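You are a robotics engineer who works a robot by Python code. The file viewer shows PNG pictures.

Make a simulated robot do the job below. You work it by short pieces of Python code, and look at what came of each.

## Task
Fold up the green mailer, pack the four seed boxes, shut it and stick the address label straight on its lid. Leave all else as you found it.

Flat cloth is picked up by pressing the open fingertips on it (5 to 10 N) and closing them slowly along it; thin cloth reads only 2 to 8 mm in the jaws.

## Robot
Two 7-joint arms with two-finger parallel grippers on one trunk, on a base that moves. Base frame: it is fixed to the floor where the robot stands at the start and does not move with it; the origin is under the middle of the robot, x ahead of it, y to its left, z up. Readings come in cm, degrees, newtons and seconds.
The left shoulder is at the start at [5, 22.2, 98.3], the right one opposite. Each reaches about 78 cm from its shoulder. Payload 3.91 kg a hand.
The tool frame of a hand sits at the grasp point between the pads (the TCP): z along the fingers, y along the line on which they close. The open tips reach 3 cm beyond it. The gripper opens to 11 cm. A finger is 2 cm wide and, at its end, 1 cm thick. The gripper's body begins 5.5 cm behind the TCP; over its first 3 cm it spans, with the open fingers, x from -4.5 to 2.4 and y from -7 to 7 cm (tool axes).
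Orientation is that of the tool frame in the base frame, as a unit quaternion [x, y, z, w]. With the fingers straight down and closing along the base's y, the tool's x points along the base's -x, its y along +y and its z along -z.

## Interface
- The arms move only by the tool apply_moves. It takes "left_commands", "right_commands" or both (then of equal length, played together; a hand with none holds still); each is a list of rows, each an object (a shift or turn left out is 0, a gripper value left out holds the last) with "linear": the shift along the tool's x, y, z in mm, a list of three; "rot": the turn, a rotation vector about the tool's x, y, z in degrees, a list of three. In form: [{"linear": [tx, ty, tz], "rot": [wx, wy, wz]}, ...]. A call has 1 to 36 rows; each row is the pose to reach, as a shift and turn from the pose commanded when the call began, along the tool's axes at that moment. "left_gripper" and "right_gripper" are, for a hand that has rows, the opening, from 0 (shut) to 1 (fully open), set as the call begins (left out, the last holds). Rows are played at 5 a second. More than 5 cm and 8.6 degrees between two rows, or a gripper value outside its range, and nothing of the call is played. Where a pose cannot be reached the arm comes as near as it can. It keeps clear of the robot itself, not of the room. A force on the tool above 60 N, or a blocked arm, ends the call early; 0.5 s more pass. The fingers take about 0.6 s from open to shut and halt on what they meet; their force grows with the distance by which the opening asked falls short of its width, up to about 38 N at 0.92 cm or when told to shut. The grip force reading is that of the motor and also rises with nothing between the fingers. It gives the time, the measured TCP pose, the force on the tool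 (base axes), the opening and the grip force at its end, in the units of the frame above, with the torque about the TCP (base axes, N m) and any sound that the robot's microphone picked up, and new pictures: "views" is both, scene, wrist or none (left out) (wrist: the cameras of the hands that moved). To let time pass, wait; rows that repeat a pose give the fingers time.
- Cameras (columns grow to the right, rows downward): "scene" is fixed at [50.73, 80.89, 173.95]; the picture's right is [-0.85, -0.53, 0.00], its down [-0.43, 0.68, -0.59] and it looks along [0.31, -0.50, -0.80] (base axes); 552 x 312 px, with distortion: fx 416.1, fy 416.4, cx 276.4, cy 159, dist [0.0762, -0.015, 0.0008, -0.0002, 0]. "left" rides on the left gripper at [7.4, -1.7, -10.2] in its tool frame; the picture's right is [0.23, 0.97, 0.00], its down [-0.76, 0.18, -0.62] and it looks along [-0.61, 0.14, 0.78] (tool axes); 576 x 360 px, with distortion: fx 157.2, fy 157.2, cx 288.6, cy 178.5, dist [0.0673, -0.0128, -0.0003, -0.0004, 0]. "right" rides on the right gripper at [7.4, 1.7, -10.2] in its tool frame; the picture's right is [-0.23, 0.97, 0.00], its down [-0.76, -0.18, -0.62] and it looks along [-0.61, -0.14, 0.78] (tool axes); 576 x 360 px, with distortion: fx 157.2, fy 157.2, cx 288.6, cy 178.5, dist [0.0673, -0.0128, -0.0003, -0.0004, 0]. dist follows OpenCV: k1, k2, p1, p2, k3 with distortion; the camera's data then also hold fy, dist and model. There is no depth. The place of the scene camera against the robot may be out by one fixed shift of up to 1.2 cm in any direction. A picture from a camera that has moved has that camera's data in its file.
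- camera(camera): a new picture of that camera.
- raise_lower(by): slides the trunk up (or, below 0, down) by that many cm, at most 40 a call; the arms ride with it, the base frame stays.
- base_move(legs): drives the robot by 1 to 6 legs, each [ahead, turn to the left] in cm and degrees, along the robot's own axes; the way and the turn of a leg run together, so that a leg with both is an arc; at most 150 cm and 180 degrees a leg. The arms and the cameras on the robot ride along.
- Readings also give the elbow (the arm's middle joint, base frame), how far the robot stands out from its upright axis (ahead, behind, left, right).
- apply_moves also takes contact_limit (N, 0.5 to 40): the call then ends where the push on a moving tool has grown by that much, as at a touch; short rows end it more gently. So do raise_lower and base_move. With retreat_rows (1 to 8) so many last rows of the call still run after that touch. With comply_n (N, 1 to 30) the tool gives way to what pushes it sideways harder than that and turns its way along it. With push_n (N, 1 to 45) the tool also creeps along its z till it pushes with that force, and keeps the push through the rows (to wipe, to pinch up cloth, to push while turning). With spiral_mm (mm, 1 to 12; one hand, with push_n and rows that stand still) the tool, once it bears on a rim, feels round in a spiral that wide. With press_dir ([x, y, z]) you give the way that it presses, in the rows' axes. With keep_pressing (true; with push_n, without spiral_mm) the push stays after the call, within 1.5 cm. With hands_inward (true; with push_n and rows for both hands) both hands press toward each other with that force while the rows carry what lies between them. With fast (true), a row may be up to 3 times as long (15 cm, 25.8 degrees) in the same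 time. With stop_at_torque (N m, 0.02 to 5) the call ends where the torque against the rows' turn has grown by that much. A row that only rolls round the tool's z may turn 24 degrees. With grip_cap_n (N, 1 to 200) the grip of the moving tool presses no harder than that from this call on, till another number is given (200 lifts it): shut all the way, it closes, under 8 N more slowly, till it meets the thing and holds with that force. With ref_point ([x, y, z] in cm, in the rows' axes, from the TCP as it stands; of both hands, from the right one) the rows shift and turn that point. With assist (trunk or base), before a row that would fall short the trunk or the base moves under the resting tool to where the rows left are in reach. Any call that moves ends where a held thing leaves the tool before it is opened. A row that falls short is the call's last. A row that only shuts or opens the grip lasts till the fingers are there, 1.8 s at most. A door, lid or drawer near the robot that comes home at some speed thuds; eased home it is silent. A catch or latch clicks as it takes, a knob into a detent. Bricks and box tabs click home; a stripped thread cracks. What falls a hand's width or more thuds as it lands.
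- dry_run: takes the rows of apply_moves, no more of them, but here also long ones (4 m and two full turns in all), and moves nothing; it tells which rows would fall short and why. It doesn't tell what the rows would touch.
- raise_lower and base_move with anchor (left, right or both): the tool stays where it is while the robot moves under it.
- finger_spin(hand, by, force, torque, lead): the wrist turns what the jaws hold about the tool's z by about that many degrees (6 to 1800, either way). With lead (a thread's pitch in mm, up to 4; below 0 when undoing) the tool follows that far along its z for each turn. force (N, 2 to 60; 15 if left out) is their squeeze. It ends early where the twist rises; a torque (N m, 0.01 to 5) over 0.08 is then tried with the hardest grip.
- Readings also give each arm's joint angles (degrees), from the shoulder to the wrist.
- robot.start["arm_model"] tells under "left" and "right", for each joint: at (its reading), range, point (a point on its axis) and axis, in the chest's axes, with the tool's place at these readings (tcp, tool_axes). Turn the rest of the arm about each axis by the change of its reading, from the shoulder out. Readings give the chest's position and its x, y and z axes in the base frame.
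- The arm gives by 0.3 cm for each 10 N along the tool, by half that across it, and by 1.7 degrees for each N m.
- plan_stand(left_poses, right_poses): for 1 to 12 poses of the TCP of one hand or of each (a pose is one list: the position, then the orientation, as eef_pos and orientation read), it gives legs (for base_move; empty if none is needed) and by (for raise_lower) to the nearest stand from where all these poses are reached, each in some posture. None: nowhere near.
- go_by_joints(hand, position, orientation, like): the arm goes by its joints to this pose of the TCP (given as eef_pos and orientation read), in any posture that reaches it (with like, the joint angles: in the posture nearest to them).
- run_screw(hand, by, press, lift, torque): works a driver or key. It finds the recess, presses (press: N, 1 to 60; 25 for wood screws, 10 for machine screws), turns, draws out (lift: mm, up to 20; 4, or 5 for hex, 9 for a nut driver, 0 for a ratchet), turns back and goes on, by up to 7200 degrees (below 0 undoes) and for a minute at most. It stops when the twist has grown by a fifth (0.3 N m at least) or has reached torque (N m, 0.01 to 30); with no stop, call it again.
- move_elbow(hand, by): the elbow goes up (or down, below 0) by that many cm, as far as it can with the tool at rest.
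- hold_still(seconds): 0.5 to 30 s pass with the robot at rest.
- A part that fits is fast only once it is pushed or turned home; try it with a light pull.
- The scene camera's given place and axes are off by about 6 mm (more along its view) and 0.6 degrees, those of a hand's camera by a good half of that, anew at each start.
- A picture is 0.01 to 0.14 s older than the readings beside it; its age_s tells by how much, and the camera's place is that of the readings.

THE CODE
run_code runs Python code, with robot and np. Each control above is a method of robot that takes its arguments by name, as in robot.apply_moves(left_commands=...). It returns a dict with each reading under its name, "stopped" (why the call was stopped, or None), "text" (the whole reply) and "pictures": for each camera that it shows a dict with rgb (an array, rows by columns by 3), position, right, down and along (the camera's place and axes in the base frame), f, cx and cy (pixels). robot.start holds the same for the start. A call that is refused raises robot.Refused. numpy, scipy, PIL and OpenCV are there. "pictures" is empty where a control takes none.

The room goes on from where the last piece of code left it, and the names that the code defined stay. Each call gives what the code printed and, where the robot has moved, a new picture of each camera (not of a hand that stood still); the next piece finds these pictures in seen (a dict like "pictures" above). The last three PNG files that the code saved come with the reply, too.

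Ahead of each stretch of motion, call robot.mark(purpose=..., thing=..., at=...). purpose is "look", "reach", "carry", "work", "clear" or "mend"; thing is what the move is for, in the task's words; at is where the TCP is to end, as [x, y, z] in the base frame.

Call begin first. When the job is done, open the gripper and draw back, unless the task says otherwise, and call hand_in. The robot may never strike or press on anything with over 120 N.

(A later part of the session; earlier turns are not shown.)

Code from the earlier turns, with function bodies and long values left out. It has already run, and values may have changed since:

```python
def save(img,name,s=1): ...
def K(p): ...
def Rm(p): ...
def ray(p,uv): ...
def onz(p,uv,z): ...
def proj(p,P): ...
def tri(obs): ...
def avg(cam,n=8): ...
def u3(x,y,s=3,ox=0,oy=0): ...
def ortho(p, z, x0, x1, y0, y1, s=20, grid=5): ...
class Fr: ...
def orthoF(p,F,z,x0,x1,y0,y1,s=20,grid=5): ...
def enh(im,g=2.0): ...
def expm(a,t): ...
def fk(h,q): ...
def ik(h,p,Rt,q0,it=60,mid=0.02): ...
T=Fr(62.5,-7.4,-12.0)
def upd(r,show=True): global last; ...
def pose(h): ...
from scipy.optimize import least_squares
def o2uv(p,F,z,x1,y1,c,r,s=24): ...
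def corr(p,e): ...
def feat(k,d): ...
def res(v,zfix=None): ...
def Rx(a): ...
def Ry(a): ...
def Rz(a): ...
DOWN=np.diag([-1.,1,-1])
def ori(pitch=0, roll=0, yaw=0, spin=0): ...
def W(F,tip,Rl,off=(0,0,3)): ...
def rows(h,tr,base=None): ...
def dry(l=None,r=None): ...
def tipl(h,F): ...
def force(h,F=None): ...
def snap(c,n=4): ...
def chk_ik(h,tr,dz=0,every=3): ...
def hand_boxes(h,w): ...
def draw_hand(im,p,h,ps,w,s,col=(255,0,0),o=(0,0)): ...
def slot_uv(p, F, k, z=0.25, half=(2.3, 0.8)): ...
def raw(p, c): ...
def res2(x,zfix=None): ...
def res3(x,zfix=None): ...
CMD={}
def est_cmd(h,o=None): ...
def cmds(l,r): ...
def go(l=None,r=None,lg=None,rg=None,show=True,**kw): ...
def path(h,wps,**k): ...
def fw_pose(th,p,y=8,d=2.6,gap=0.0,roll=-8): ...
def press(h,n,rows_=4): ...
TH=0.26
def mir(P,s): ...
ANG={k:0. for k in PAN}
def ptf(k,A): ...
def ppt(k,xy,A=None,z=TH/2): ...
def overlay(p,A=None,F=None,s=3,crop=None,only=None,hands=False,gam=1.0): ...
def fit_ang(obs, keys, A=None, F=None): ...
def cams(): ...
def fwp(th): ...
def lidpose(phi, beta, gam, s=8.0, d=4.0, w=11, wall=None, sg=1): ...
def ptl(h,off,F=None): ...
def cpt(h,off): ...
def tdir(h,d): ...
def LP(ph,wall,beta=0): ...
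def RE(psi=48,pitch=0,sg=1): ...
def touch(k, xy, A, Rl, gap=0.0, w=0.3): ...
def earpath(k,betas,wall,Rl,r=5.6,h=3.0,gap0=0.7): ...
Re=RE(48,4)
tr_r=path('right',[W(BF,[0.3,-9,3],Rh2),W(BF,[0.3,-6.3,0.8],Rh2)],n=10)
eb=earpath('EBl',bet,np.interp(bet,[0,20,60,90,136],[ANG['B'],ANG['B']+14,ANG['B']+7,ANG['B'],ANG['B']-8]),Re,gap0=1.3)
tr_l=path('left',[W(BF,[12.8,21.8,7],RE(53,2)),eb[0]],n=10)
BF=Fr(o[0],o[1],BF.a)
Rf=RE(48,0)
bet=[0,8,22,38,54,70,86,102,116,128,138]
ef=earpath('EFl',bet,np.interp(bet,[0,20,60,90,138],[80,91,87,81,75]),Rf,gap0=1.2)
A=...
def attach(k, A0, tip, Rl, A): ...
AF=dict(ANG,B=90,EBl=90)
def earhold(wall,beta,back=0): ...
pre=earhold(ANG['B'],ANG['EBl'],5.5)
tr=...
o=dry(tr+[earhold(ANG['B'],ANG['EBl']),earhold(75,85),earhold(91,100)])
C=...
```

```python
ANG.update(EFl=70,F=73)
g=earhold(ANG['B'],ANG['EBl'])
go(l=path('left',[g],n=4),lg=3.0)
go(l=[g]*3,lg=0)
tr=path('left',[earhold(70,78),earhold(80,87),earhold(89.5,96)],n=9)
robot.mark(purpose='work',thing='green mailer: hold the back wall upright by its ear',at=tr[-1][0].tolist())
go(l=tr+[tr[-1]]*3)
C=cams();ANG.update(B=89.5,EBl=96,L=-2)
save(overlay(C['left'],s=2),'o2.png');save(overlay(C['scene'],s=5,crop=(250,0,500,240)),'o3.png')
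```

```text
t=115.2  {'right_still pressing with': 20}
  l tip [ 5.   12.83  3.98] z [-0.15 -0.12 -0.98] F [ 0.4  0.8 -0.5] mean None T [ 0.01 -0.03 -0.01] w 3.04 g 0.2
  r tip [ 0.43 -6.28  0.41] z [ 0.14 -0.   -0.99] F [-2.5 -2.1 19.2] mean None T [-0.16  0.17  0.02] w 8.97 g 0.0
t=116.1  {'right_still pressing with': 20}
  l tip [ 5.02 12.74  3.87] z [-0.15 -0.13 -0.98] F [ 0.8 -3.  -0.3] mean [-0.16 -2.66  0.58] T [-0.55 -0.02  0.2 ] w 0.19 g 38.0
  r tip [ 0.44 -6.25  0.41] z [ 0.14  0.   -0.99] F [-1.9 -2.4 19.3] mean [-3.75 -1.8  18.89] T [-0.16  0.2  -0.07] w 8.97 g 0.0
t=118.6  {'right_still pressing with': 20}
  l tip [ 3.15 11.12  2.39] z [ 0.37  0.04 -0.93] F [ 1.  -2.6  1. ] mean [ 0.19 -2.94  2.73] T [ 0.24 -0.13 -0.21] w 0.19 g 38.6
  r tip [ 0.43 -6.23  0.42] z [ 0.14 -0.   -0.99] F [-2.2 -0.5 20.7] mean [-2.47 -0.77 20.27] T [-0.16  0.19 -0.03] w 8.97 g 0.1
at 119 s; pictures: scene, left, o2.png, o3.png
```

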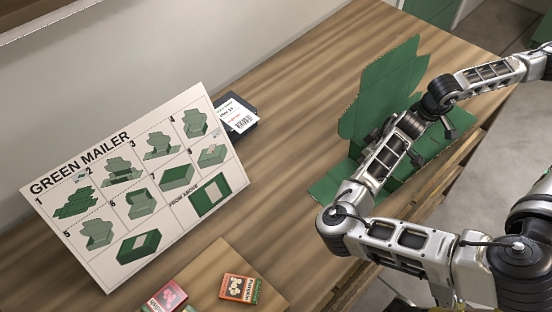

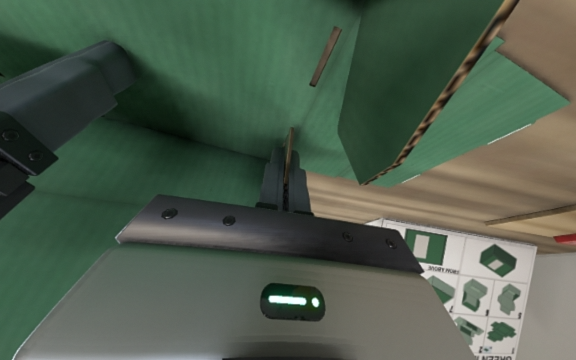

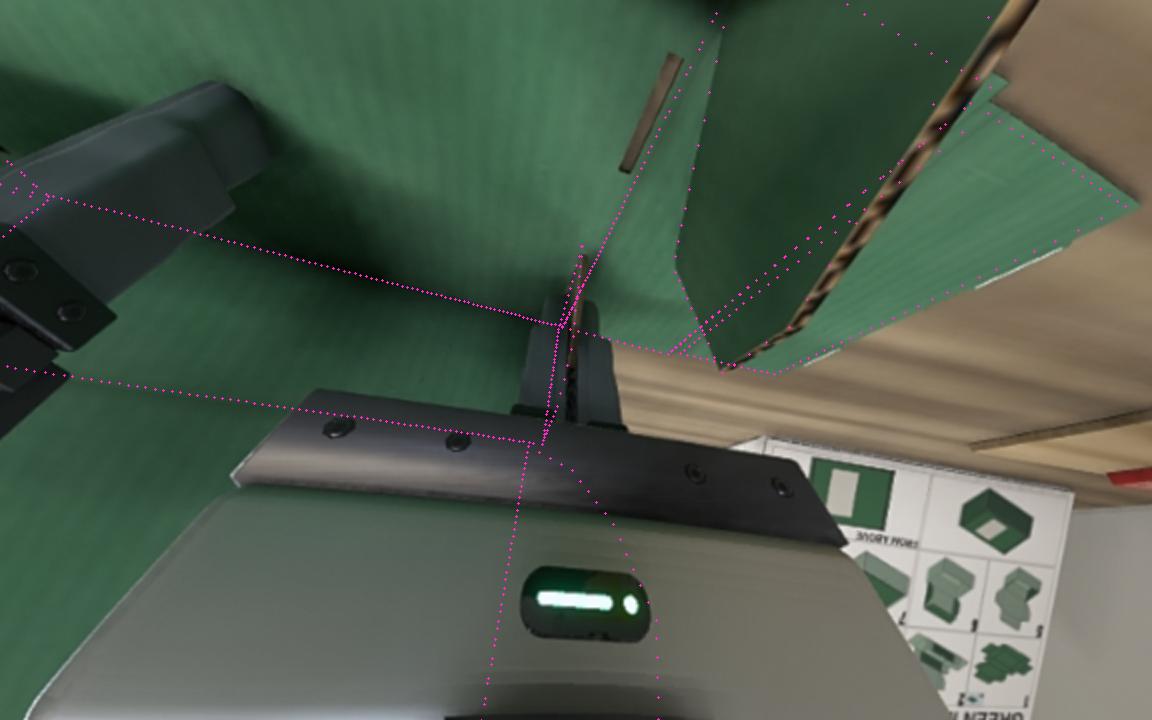

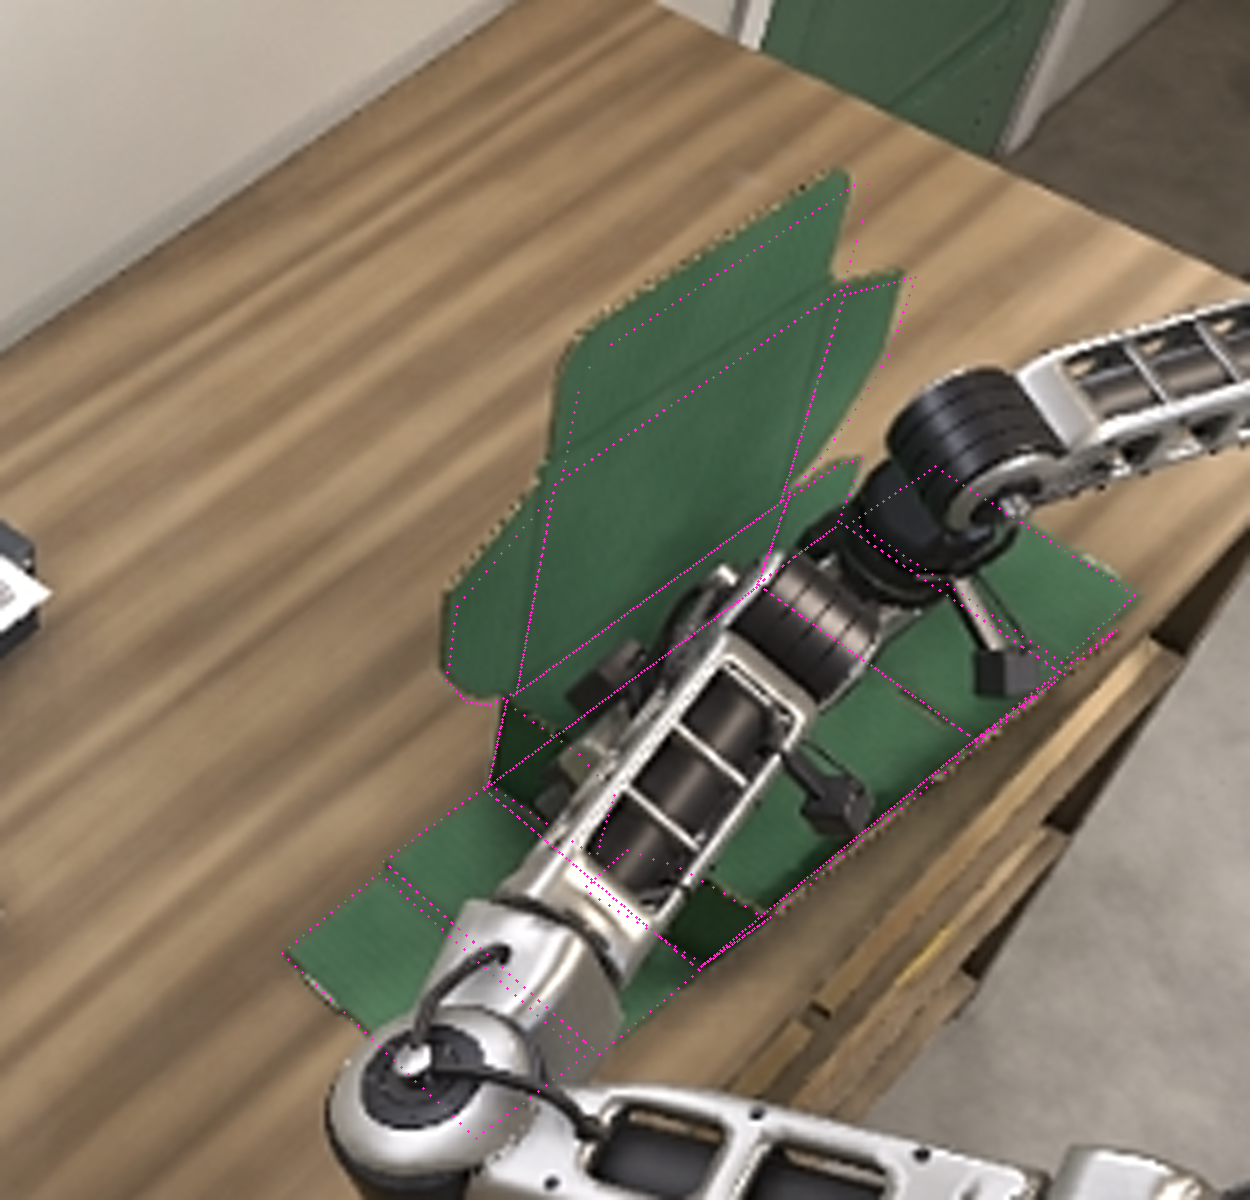

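```python
tr=path('left',[earhold(92.3,96)],n=3)
go(l=tr+[tr[-1]]*3,push_n=16,press_dir=tdir('left',[0,0,-1]),keep_pressing=True)
ANG.update(B=91,L=-2)
def earpath2(k,betas,wall,Rs,r=5.6,h=3.0,gap0=0.7):
    return [earpath(k,[b],[wl],Rl,r,h,gap0*(i==0))[0] for i,(b,wl,Rl) in enumerate(zip(betas,wall,Rs))]
bet=[0,8,22,38,54,70,86,102,116,128,139]
ebr=earpath2('EBr',bet,[91]*11,[ori(pitch=np.interp(b,[20,139],[0,20]),roll=50) for b in bet],h=3.4,gap0=1.1)
tr=path('right',[W(BF,[0.4,-6.6,2.4],ori(pitch=7,roll=2)),W(BF,[0.5,-15,3.6],ori(pitch=3,roll=25)),W(BF,[4.5,-21.3,4.0],ori(roll=46)),W(BF,[9.7,-21.0,3.8],ori(roll=50)),ebr[0]],v=3.2,w=7)
for p,Rr in ebr: print(BF.l(p+3*Rr[:,2]))
o=dry(r=tr+ebr[1:])
if 'every row' in o['text']:
    robot.mark(purpose='reach',thing='green mailer: right back ear',at=ebr[0][0].tolist())
    go(r=tr[:2]);go(r=tr[2:],rg=0.3)
    C=cams()
    save(overlay(C['left'],s=2),'o1.png');save(overlay(C['right'],s=2),'o2.png');save(overlay(C['scene'],s=5,crop=(250,0,500,240)),'o3.png')
```

```text
t=120.0  {'left_still pressing with': 16, 'right_still pressing with': 20}
  l tip [ 3.03 10.96  2.11] z [ 0.43  0.05 -0.9 ] F [-5.1  1.  15.1] mean [-5.05  0.51 14.17] T [ 0.22 -0.5   0.04] w 0.19 g 38.2
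  r tip [ 0.44 -6.23  0.42] z [ 0.14  0.   -0.99] F [-0.8 -0.9 20. ] mean [-0.91 -0.69 19.35] T [-0.18  0.11 -0.01] w 8.97 g 0.1
[  9.76 -17.1    3.57]
[  7.94 -17.2    3.53]
[  6.65 -17.15   3.51]
[  5.19 -16.7    3.49]
[  3.84 -15.82   3.46]
[  2.77 -14.53   3.44]
[  2.11 -12.92   3.43]
[  1.97 -11.16   3.43]
[ 2.16 -9.93  3.43]
[ 2.56 -8.88  3.44]
[ 3.12 -7.99  3.45]
dry: right hand would fall short: row 9, 10, 11, 12, 13, 14, 15 (row 9: joint 7 at its end (1 is at the shoulder); short by 0.7 cm and 2.0 degrees; another posture of the arm reaches the last pose; with assist the robot looks for a place from which the rows are in reach)
at 120 s; pictures: scene, left
```

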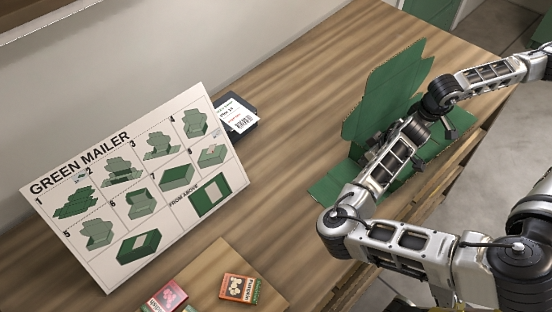

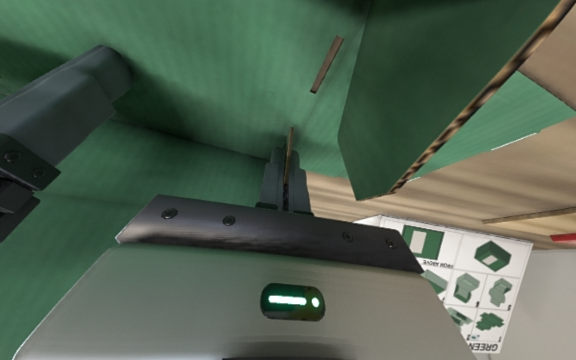

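```python
ebr=earpath2('EBr',bet,[91]*11,[ori(pitch=np.interp(b,[20,139],[0,22]),roll=50,spin=np.interp(b,[0,80],[-18,0])) for b in bet],h=3.4,gap0=1.1)
tr=path('right',[W(BF,[0.4,-6.6,2.4],ori(pitch=7,roll=2)),W(BF,[0.5,-15,3.6],ori(pitch=3,roll=25,spin=-6)),W(BF,[4.5,-21.3,4.0],ori(roll=46,spin=-16)),W(BF,[9.9,-21.0,3.8],ori(roll=50,spin=-18)),ebr[0]],v=3.2,w=7)
o=dry(r=tr+ebr[1:])
chk_ik('right',tr+ebr[1:])
sw=path('right',[W(BF,[0,-12,10],ori()),W(BF,[0,-28.8,0.2],ori()),W(BF,[0,-28,3],ori(roll=33)),W(BF,[0,-25,8],ori(roll=42)),W(BF,[0,-17,11],ori(roll=42)),W(BF,[0,-12,11],ori(roll=25)),W(BF,[0,-10,4],ori(roll=8))],v=5,w=8,ease=False)
print(len(sw));dry(r=sw);chk_ik('right',sw)
```

```text
dry: every row is in reach
0 [  63.   45.  -79.  113. -116.   86. -112.] err 0.0 0.0 elbow [-23. -22.  25.]
3 [  59.   61.  -72.  113. -100.   71. -125.] err 0.0 0.0 elbow [-29. -28.  27.]
6 [  53.   70.  -66.   95.  -70.   66. -154.] err 0.0 0.0 elbow [-34. -29.  28.]
9 [  52.   60.  -62.   66.  -55.   78. -168.] err 0.0 0.0 elbow [-30. -27.  25.]
12 [  54.   52.  -61.   60.  -57.   78. -165.] err 0.0 0.0 elbow [-27. -25.  24.]
15 [  43.   63.  -57.   81.  -56.   67. -170.] err 0.0 0.0 elbow [-32. -28.  24.]
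18 [  30.   70.  -50.  101.  -62.   47. -171.] err 0.0 0.0 elbow [-37. -29.  25.]
21 [  29.   69.  -53.  109.  -77.   33. -156.] err 0.0 0.0 elbow [-36. -29.  24.]
22 [  30.   68.  -54.  110.  -82.   30. -151.] err 0.0 0.0 elbow [-36. -29.  24.]
18
dry: right hand would fall short: row 10, 11 (row 10: joint 7 at its end (1 is at the shoulder); short by 0.3 cm and 3.0 degrees; another posture of the arm reaches the last pose; with assist the robot looks for a place from which the rows are in reach)
0 [  68.   47.  -76.  114. -109.   91. -114.] err 0.0 0.0 elbow [-23. -23.  27.]
3 [  68.   64.  -75.  110. -100.   89. -132.] err 0.0 0.0 elbow [-29. -28.  29.]
6 [  60.   74.  -77.   99.  -97.   74. -153.] err 0.0 0.0 elbow [-34. -30.  30.]
9 [  16.   62.  -13.   88.  -90.   90. -172.] err 0.1 0.5 elbow [-38. -28.  21.]
10 [  12.   52.    3.   85.  -93.  101. -172.] err 0.9 3.8 elbow [-38. -26.  17.]
12 [  18.   50.    0.   97.  -85.  101. -159.] err 0.0 0.0 elbow [-35. -25.  17.]
15 [  35.   48.  -23.  111.  -99.  102. -136.] err 0.0 0.0 elbow [-30. -24.  18.]
17 [  39.   43.  -41.  110. -115.  102. -130.] err 0.0 0.0 elbow [-28. -22.  18.]
at 120 s; pictures: scene
```

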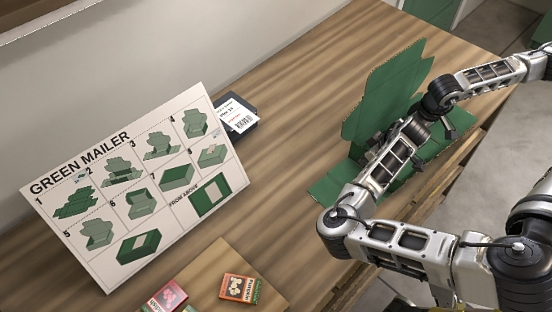

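```python
robot.mark(purpose='reach',thing='green mailer: right back ear',at=ebr[0][0].tolist())
CMD['right']=(CMD['right'][0]-[0,0,0.3],CMD['right'][1])
go(r=tr[:3]);go(r=tr[3:],rg=0.3)
C=cams()
save(overlay(C['left'],s=2),'o1.png');save(overlay(C['right'],s=2),'o2.png');save(overlay(C['scene'],s=5,crop=(250,0,500,240)),'o3.png')
```

```text
t=121.1  {'left_still pressing with': 16}
  l tip [ 3.07 10.94  2.11] z [ 0.43  0.05 -0.9 ] F [-5.8  1.7 15.3] mean None T [ 0.21 -0.56  0.05] w 0.19 g 37.9
  r tip [ 0.06 -8.92  2.9 ] z [ 0.08  0.18 -0.98] F [-0.4 -0.2  0.3] mean None T [ 0.01  0.01 -0.01] w 8.97 g 0.0
t=124.5  {'left_still pressing with': 16}
  l tip [ 3.09 10.94  2.1 ] z [ 0.43  0.05 -0.9 ] F [-5.2  0.5 15.3] mean None T [ 0.19 -0.52  0.03] w 0.19 g 38.4
  r tip [  9.95 -17.13   3.46] z [-0.    0.77 -0.64] F [ 0.5 -0.   0.4] mean None T [ 0.02  0.01 -0.02] w 0.21 g 0.1
at 125 s; pictures: scene, right, o1.png, o2.png, o3.png
```

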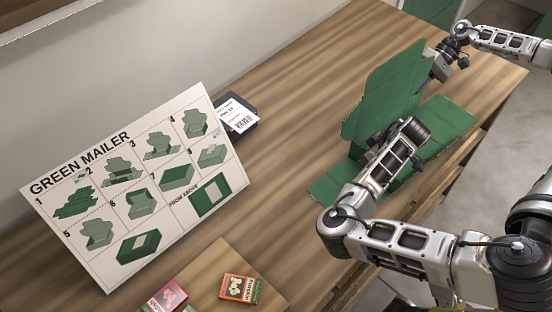

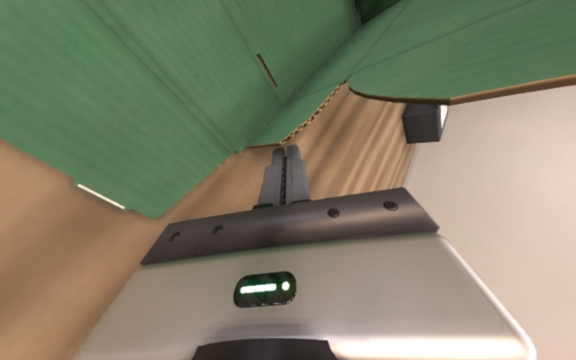

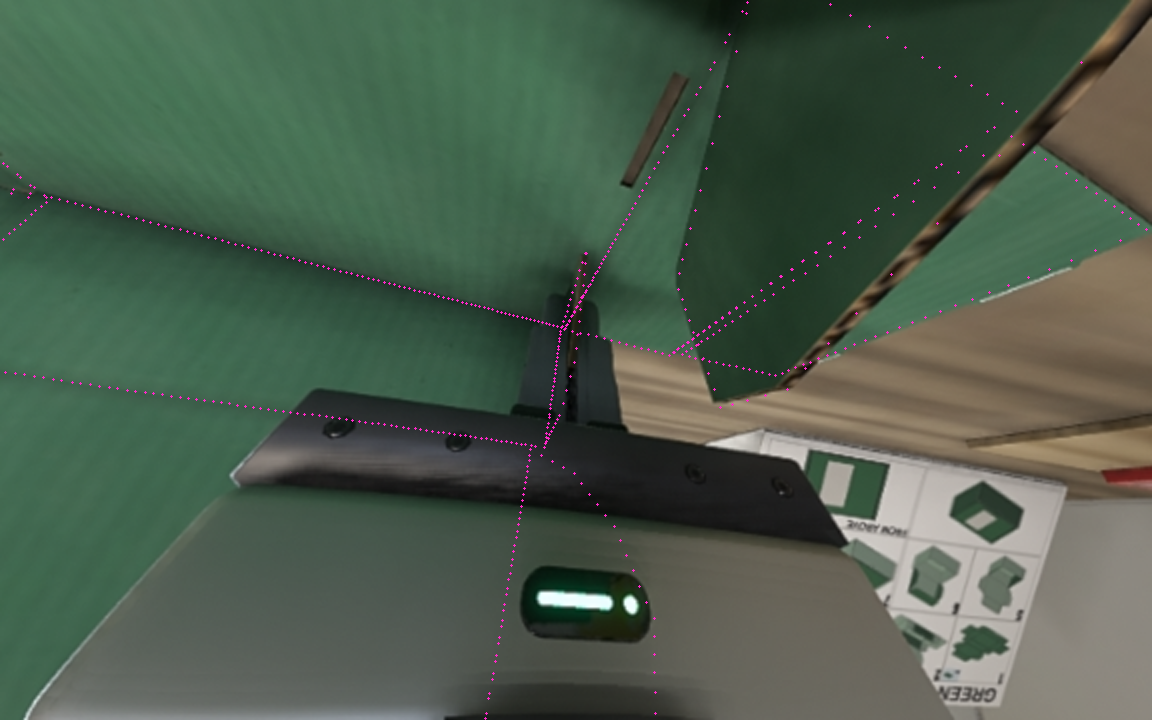

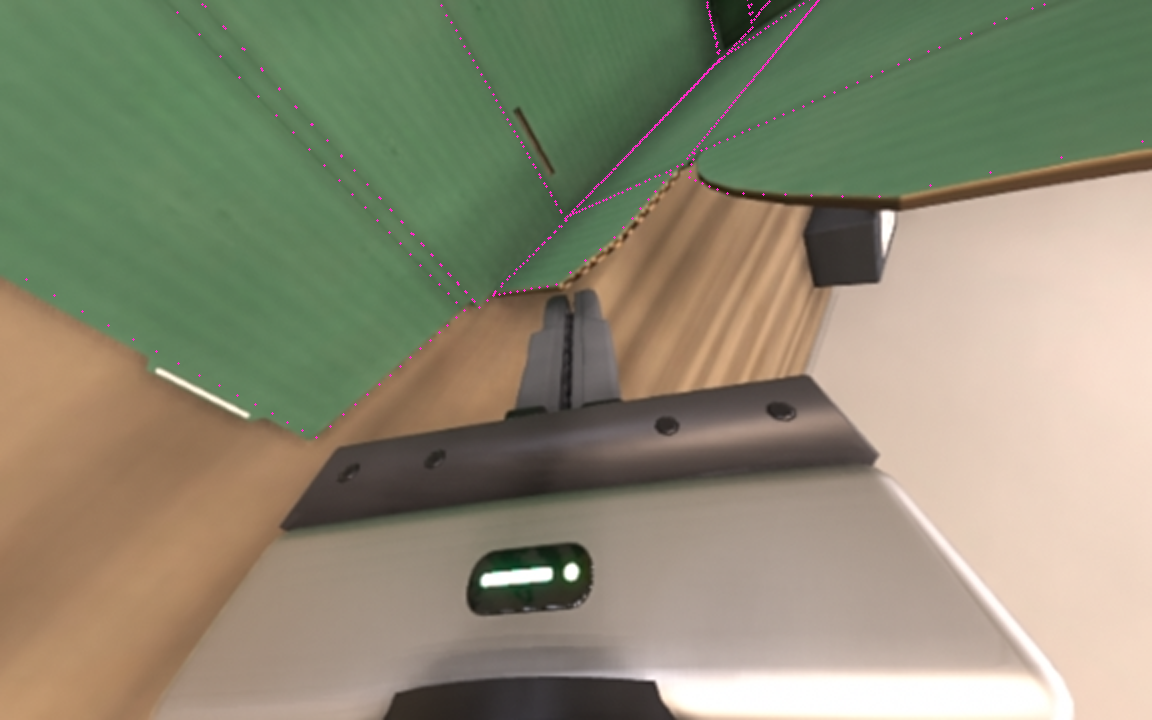

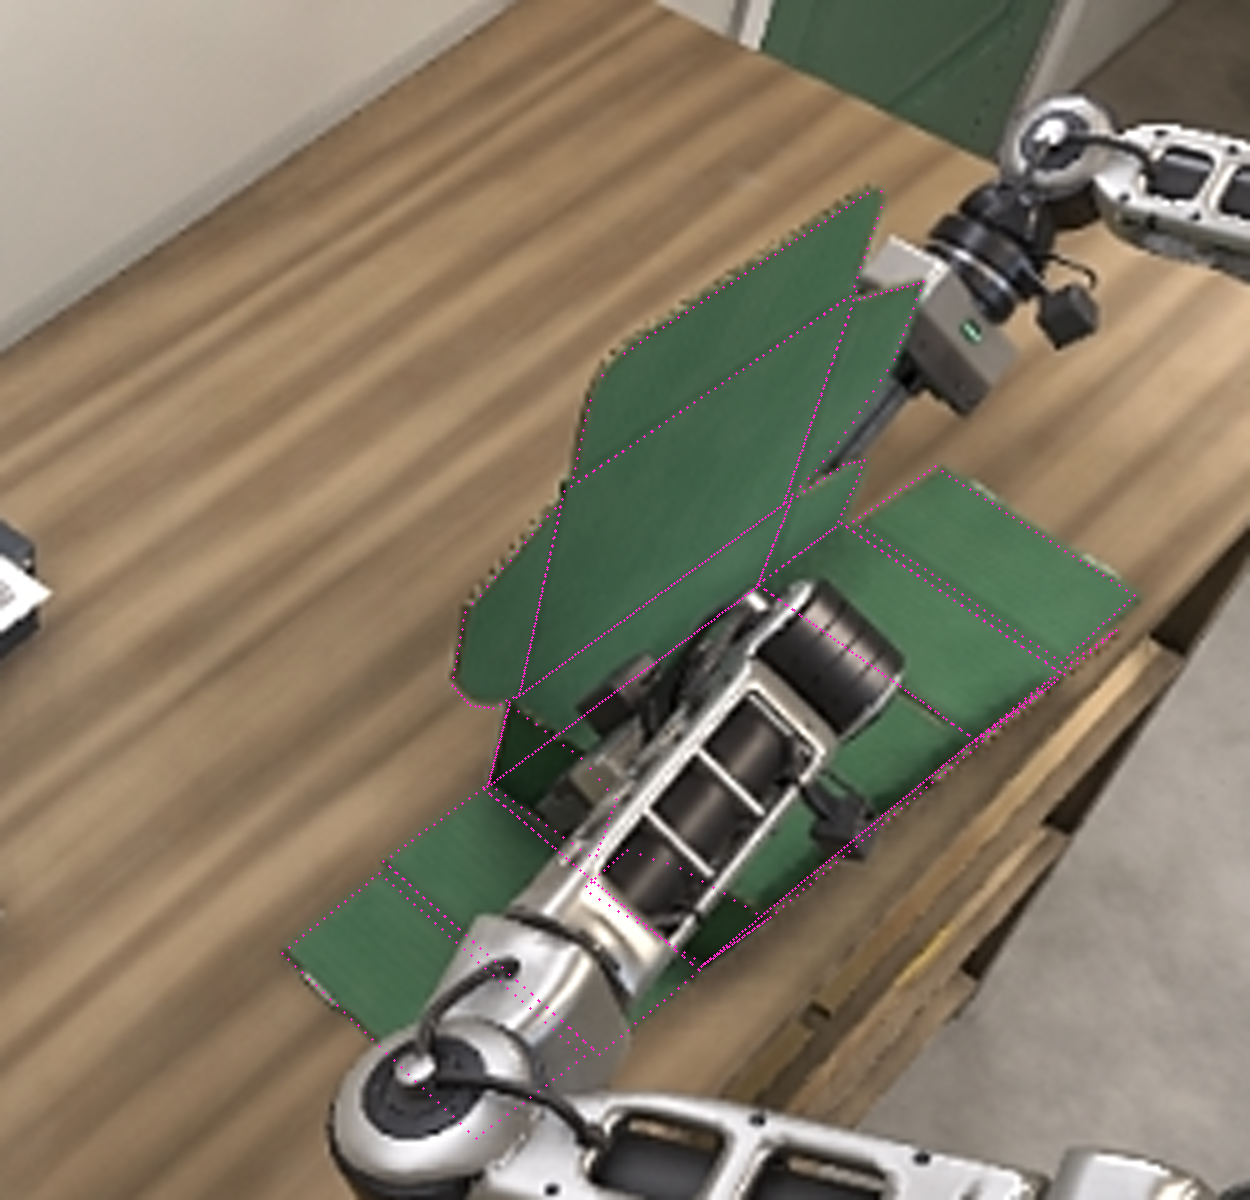

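```python
robot.mark(purpose='work',thing='green mailer: right back ear',at=ebr[-1][0].tolist())
ebr2=earpath2('EBr',[143],[91],[ori(pitch=22,roll=50)],h=3.4,gap0=0)
go(r=ebr[1:]+ebr2*3)
C1=cams()
bet=[0,8,22,38,54,70,86,102,116,128,138,143]
Rfr=ori(roll=50,spin=-8)
efr=earpath2('EFr',bet,np.interp(bet,[0,20,60,90,143],[73,86,82,76,70]),[Rfr]*12,h=3.0,gap0=1.5)
tr=path('right',[W(BF,[1.6,-11,3.5],ori(pitch=17,roll=50,spin=-2)),W(BF,[0.8,-15.5,3.6],ori(pitch=10,roll=50,spin=-5)),W(BF,[-4.5,-21.0,3.8],Rfr),W(BF,[-11.2,-21.2,3.4],Rfr),efr[0]],v=3.2)
o=dry(r=tr+efr[1:])
if 'every row' in o['text']:
    robot.mark(purpose='reach',thing='green mailer: right front ear',at=efr[0][0].tolist())
    go(r=tr)
    robot.mark(purpose='work',thing='green mailer: right front ear',at=efr[-1][0].tolist())
    go(r=efr[1:]+[efr[-1]]*2)
    C=cams();ANG.update(EBr=73,EFr=143);A=dict(ANG,F=70)
    save(overlay(C1['right'],dict(ANG,EBr=143,EFr=0),s=2),'o1.png');save(overlay(C['right'],A,s=2),'o2.png');save(overlay(C['scene'],A,s=5,crop=(250,0,500,240)),'o3.png')
```

```text
t=127.2  {'left_still pressing with': 16}
  l tip [ 4.   12.12  2.03] z [ 0.44  0.07 -0.9 ] F [ 9.3 22.3 17.8] mean [ 9.07 21.51 17.38] T [-0.15 -0.54  0.84] w 0.5 g 37.9
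  r tip [ 3.12 -8.53  3.73] z [ 0.37  0.72 -0.58] F [ -9.  -26.5   2.4] mean [ -9.24 -26.76   2.33] T [ 0.92 -0.15  0.58] w 0.21 g 0.1
dry: every row is in reach
t=129.7  {'left_still pressing with': 16}
  l tip [ 3.39 11.15  1.99] z [ 0.44  0.04 -0.9 ] F [-0.3  3.3 15.5] mean None T [-0.03 -0.74  0.22] w 0.23 g 37.8
  r tip [-11.41 -16.92   2.4 ] z [ 0.    0.76 -0.64] F [-0.4 -1.1 -0.2] mean None T [ 0.04 -0.02  0.03] w 0.21 g 0.0
t=132.4  {'left_still pressing with': 16}
  l tip [ 3.45 11.36  1.83] z [ 0.44  0.04 -0.9 ] F [ 1.8  5.2 15.9] mean [ 1.51  5.33 15.1 ] T [-0.16 -0.63  0.25] w 0.23 g 38.5
  r tip [-4.76 -7.64  4.25] z [ 0.    0.77 -0.64] F [-0.2 -2.3 -2.2] mean [-0.91 -1.43 -1.93] T [ 0.17 -0.04 -0.01] w 0.21 g 0.1
at 132 s; pictures: scene, right, left, o1.png, o2.png, o3.png
```

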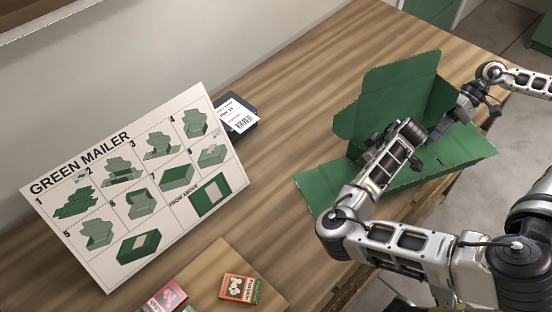

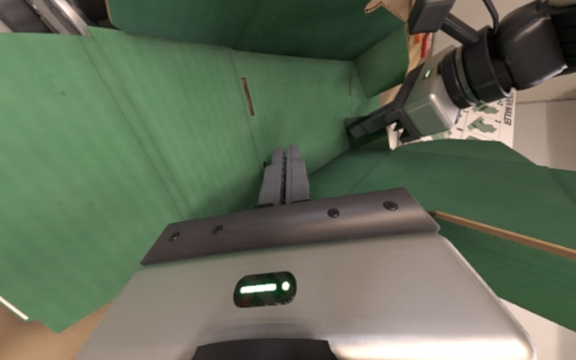

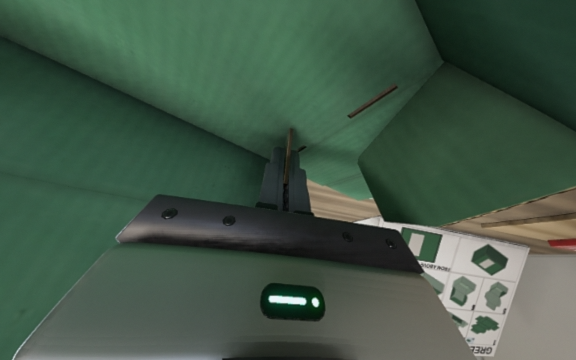

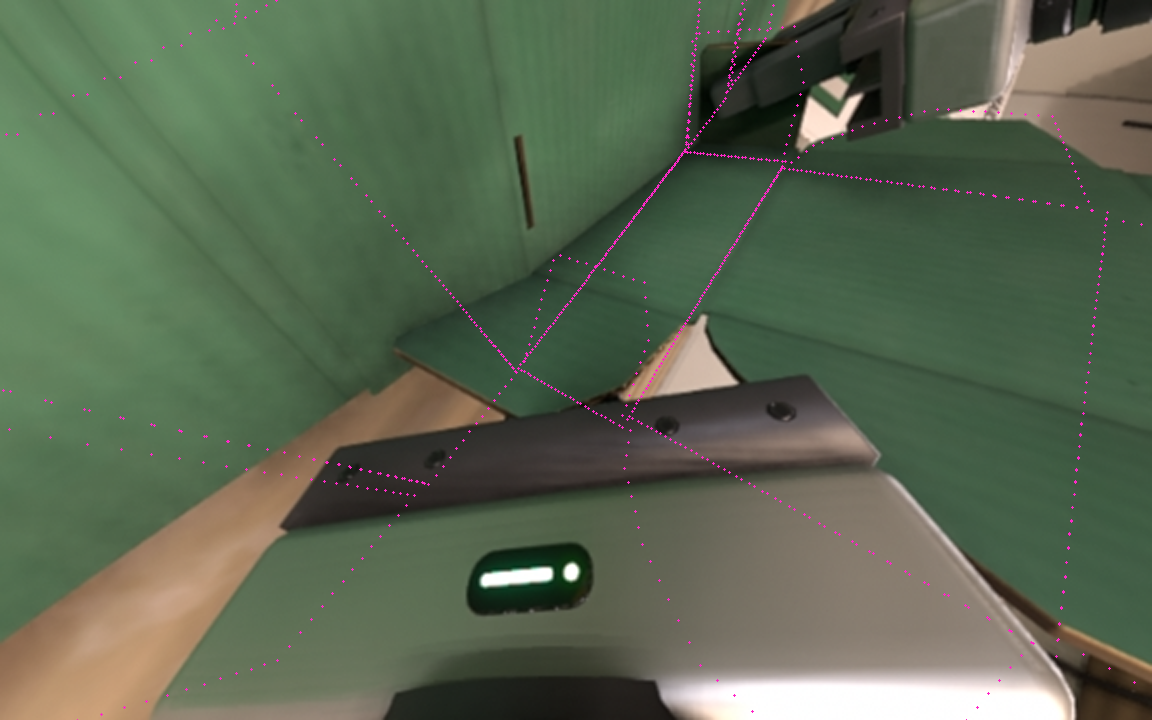

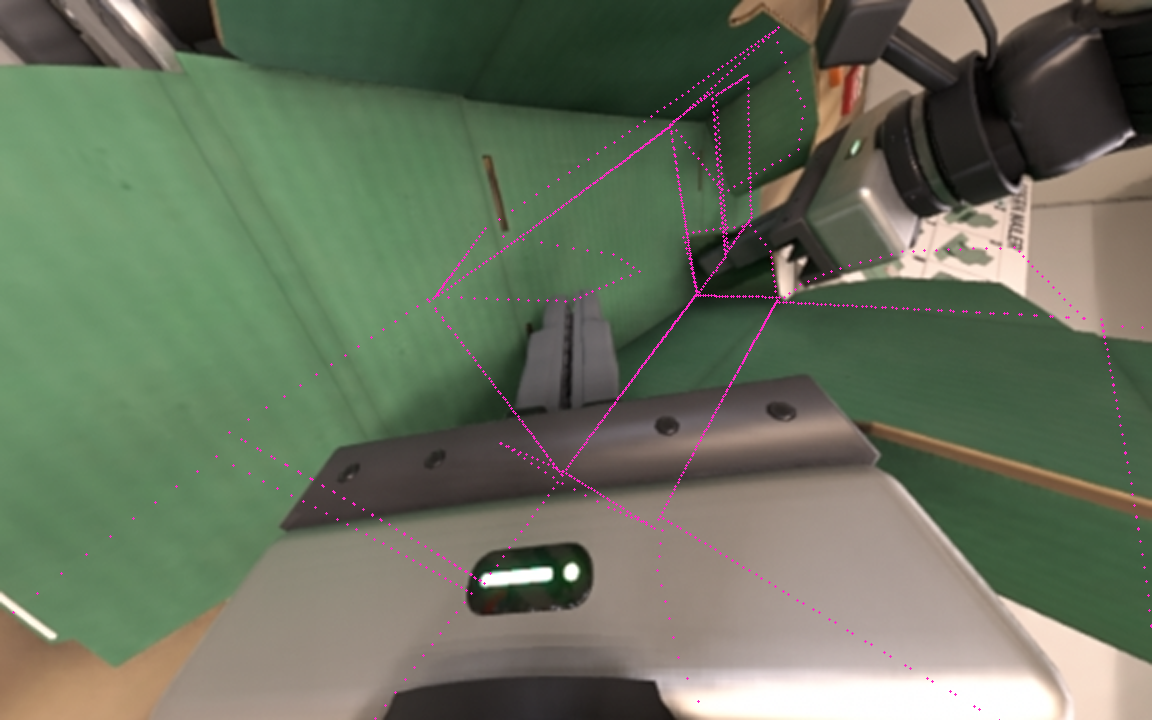

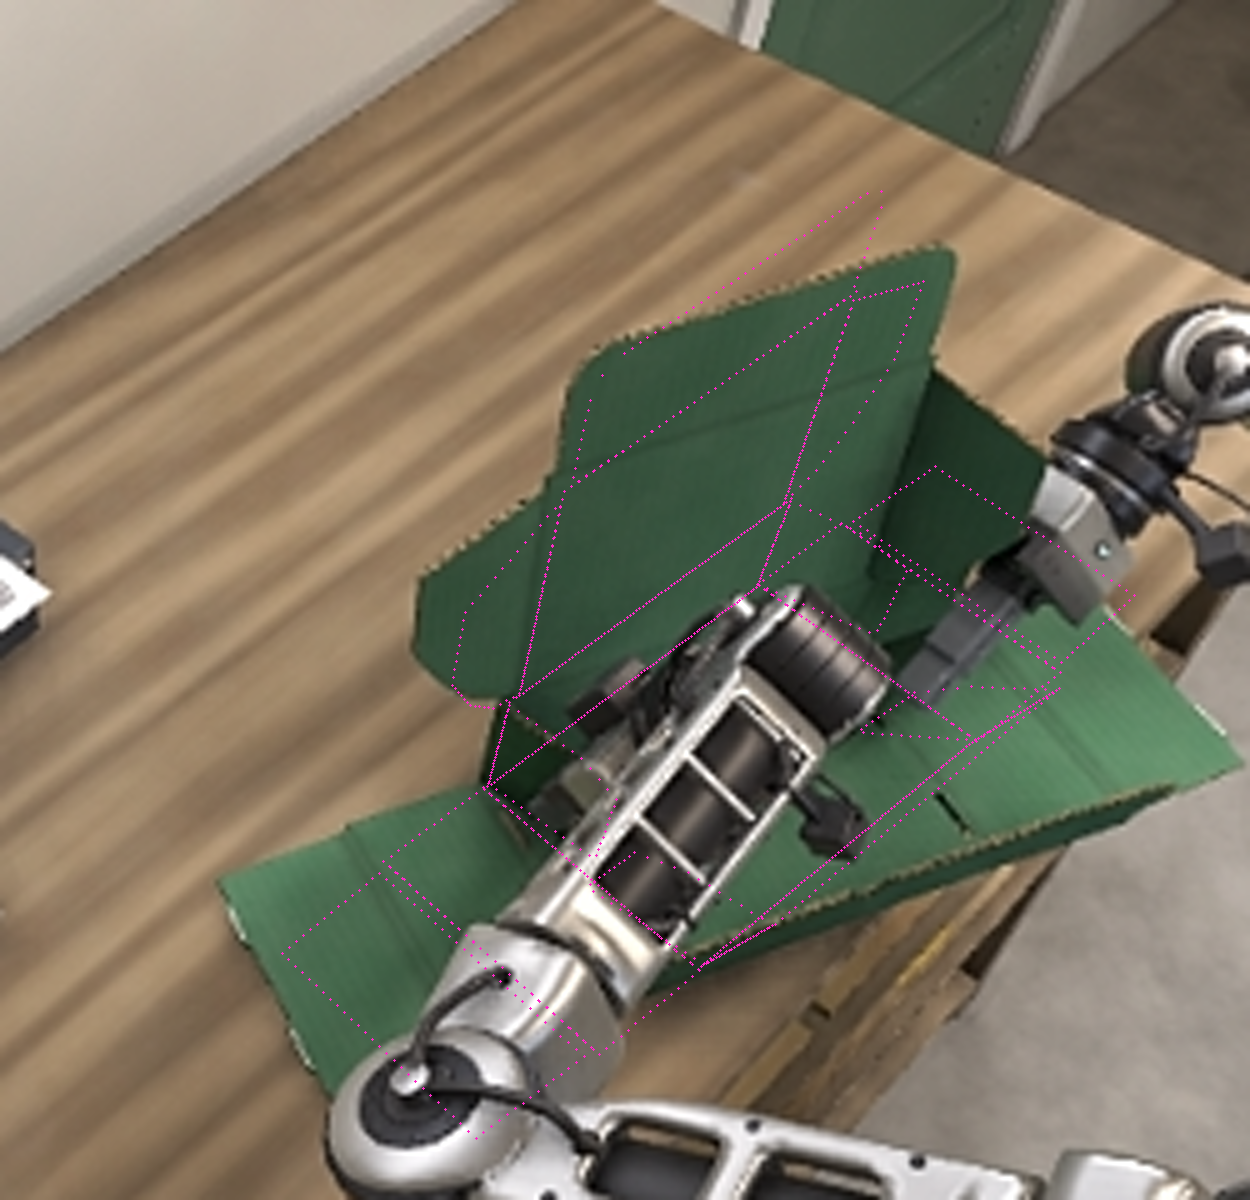

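```python
def fit_all(obs,keys,A=None,F0=None,pose_=True):
    A=dict(A or ANG);F0=F0 or BF
    def mk(x):
        A.update(dict(zip(keys,x[3:])));o=F0.w([x[0],x[1],0]);return Fr(o[0],o[1],F0.a+x[2])
    def r(x):
        F=mk(x);o=[]
        for p,k,xy,uv in obs:
            if np.ndim(xy)==2:
                Q=proj(p,F.w(ppt(k,np.linspace(xy[0],xy[1],2000),A)));o+=list(Q[np.argmin(np.linalg.norm(Q-uv,axis=1))]-uv)
            else: o+=list(proj(p,F.w(ppt(k,xy,A,z=TH if k=='base' else TH/2)))[0]-uv)
        if not pose_: o+=list(np.array(x[:3])*1000)
        return np.array(o)
    def jac(x):
        r0=r(x);return np.stack([(r(x+0.05*e)-r0)/0.05 for e in np.eye(len(x))],1)
    so=least_squares(r,np.r_[0,0,0,[A[k] for k in keys]].astype(float),jac=jac);F=mk(so.x)
    print('pose',so.x[:3].round(2),dict(zip(keys,so.x[3:].round(1).tolist())),'res',np.round(so.fun,1));return F,dict(zip(keys,so.x[3:]))
s_=C['scene'];U=lambda x,y:u3(x,y,5,250,0)
ANG.update(EFr=0,EBr=0,Dr=80,F=73)
BFold=BF
Fn,a=fit_all([(s_,'Il',(7.07,27.73),U(220,882)),(s_,'Ir',(-7.07,-27.73),U(1242,765)),(s_,'base',(-4.04,-11.13),U(952,812)),
 (C['right'],'base',(-4.04,-11.13),u3(495,193,2)),(C['left'],'base',(-4.04,11.13),(373,101)),
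 (s_,'L',(30.36,10.3),U(560,447)),(s_,'L',(30.36,-10.3),U(932,358)),(s_,'Dr',(27.3,-17.58),U(1045,462))],['B','L','Dr'])
BF=Fn;ANG.update(a);print(T.l(BF.o),BF.a-T.a,'tips',tipl('left',BF),tipl('right',BF))
save(overlay(C['left'],s=2),'o1.png');save(overlay(C['right'],s=2),'o2.png');save(overlay(C['scene'],s=5,crop=(250,0,520,240)),'o3.png')
```

```text
pose [ -2.9    3.36 -17.95] {'B': 86.6, 'L': -0.8, 'Dr': 63.0} res [-0.5  1.1 -0.9  0.9 -0.7  1.4 -1.4 -1.5 -2.2 -0.5 -1.8  5.1 -2.3 -0.1 -0.7 -0.6]
[-7.51 12.63  0.  ] -23.548994996442843 tips [3.58 9.57 1.83] [  1.62 -11.03   4.25]
at 132 s; pictures: o1.png, o2.png, o3.png
```

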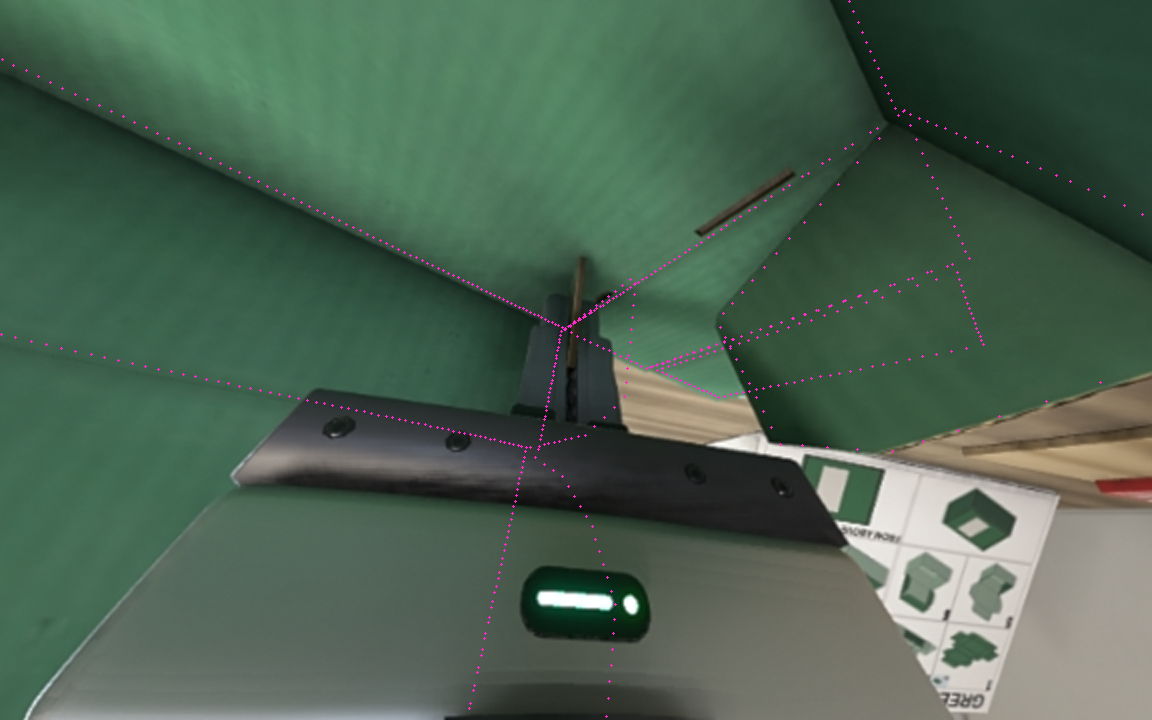

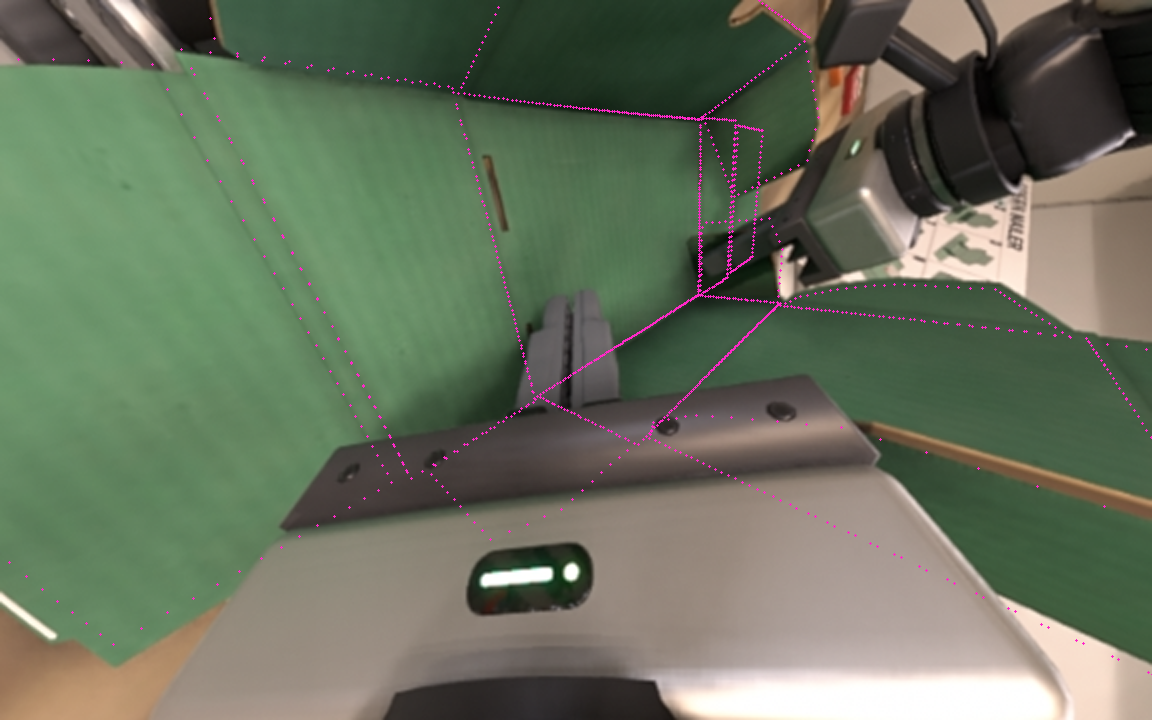

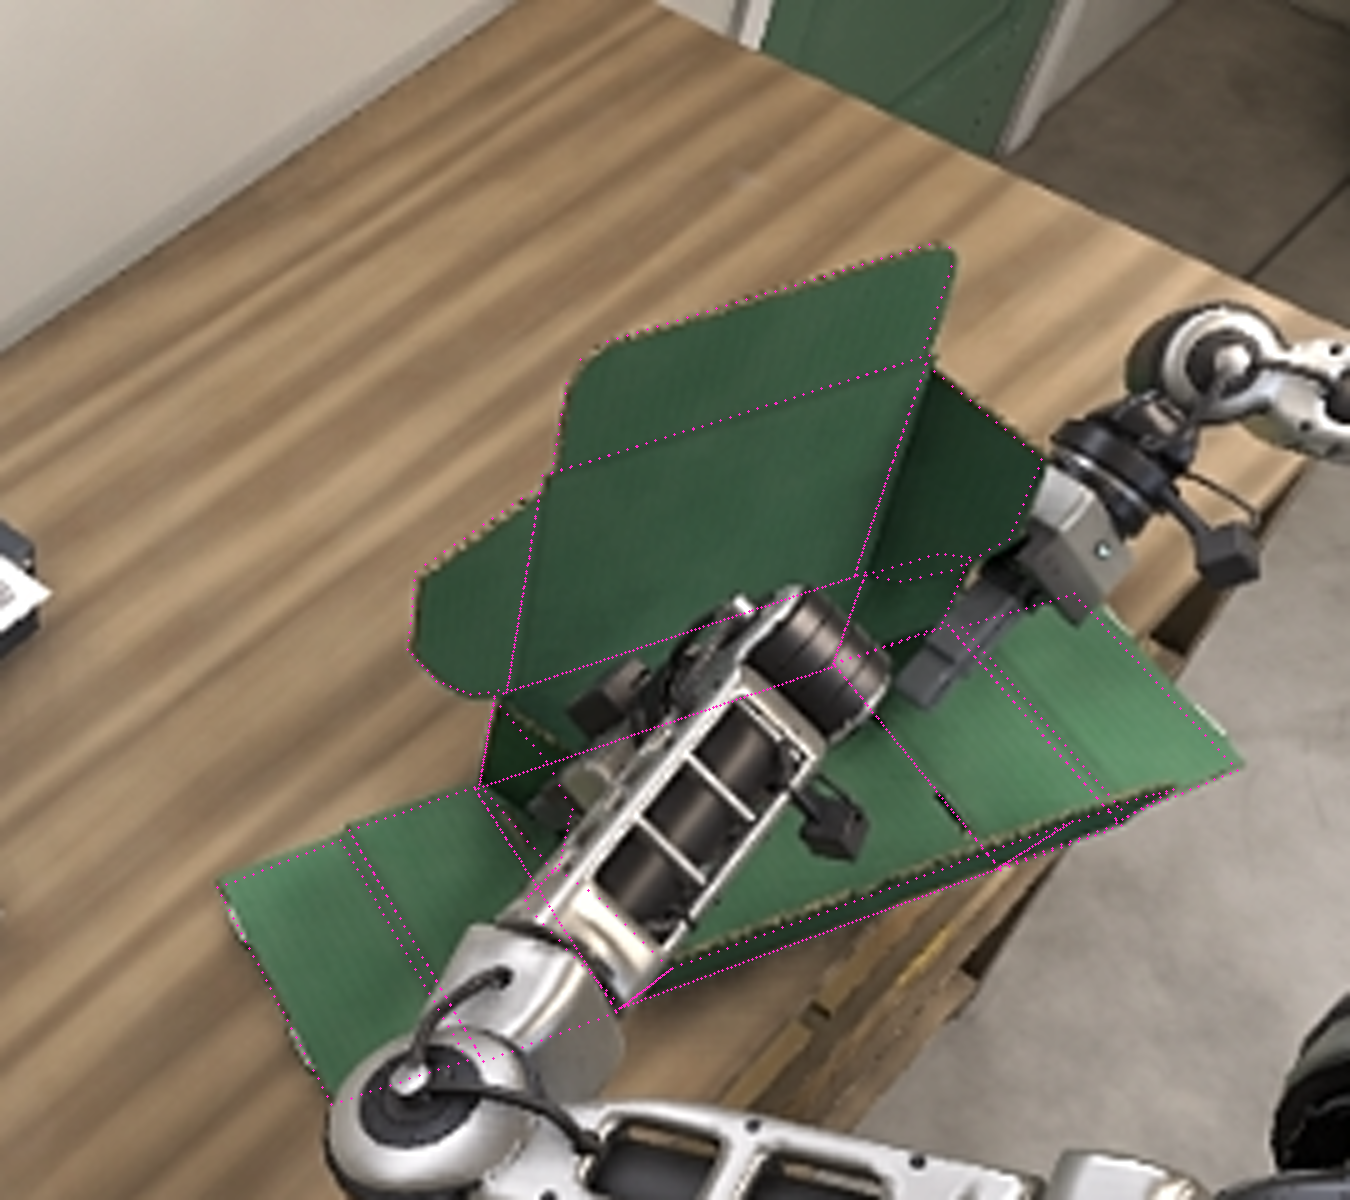

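```python
def hand_boxes(h,w):
    sy=-1.7 if h=='left' else 1.7;by=max(5.7,w/2+1.7)
    b=[('body',(-3.3,2.4),(-5.7,5.7),(-12.5,-5.5)),('carr',(-1.5,1.5),(-by,by),(-7.5,-4.5)),('motor',(-5.2,0),(-2.6,2.6),(-13.5,-7)),('cam',(5.8,9.5),(sy-1.8,sy+1.8),(-13,-9)),('brk',(2.4,7),(sy-1,sy+1),(-15,-11)),('wrist',(-3.8,3.8),(-3.8,3.8),(-22.5,-12.5))]
    for s in(1,-1):
        b+=[('tip',(-1,1),tuple(sorted((s*w/2,s*(w/2+1)))),(1,3)),('fin',(-1.05,1.05),tuple(sorted((s*w/2,s*(w/2+1.55)))),(-5.5,1))]
    return b
import matplotlib.path as _mp if False else None
```

```text
Traceback (most recent call last):
  File "code53", line 7
    import matplotlib.path as _mp if False else None
                                  ^^
SyntaxError: invalid syntax
at 132 s; pictures: none, as the robot has not moved
```

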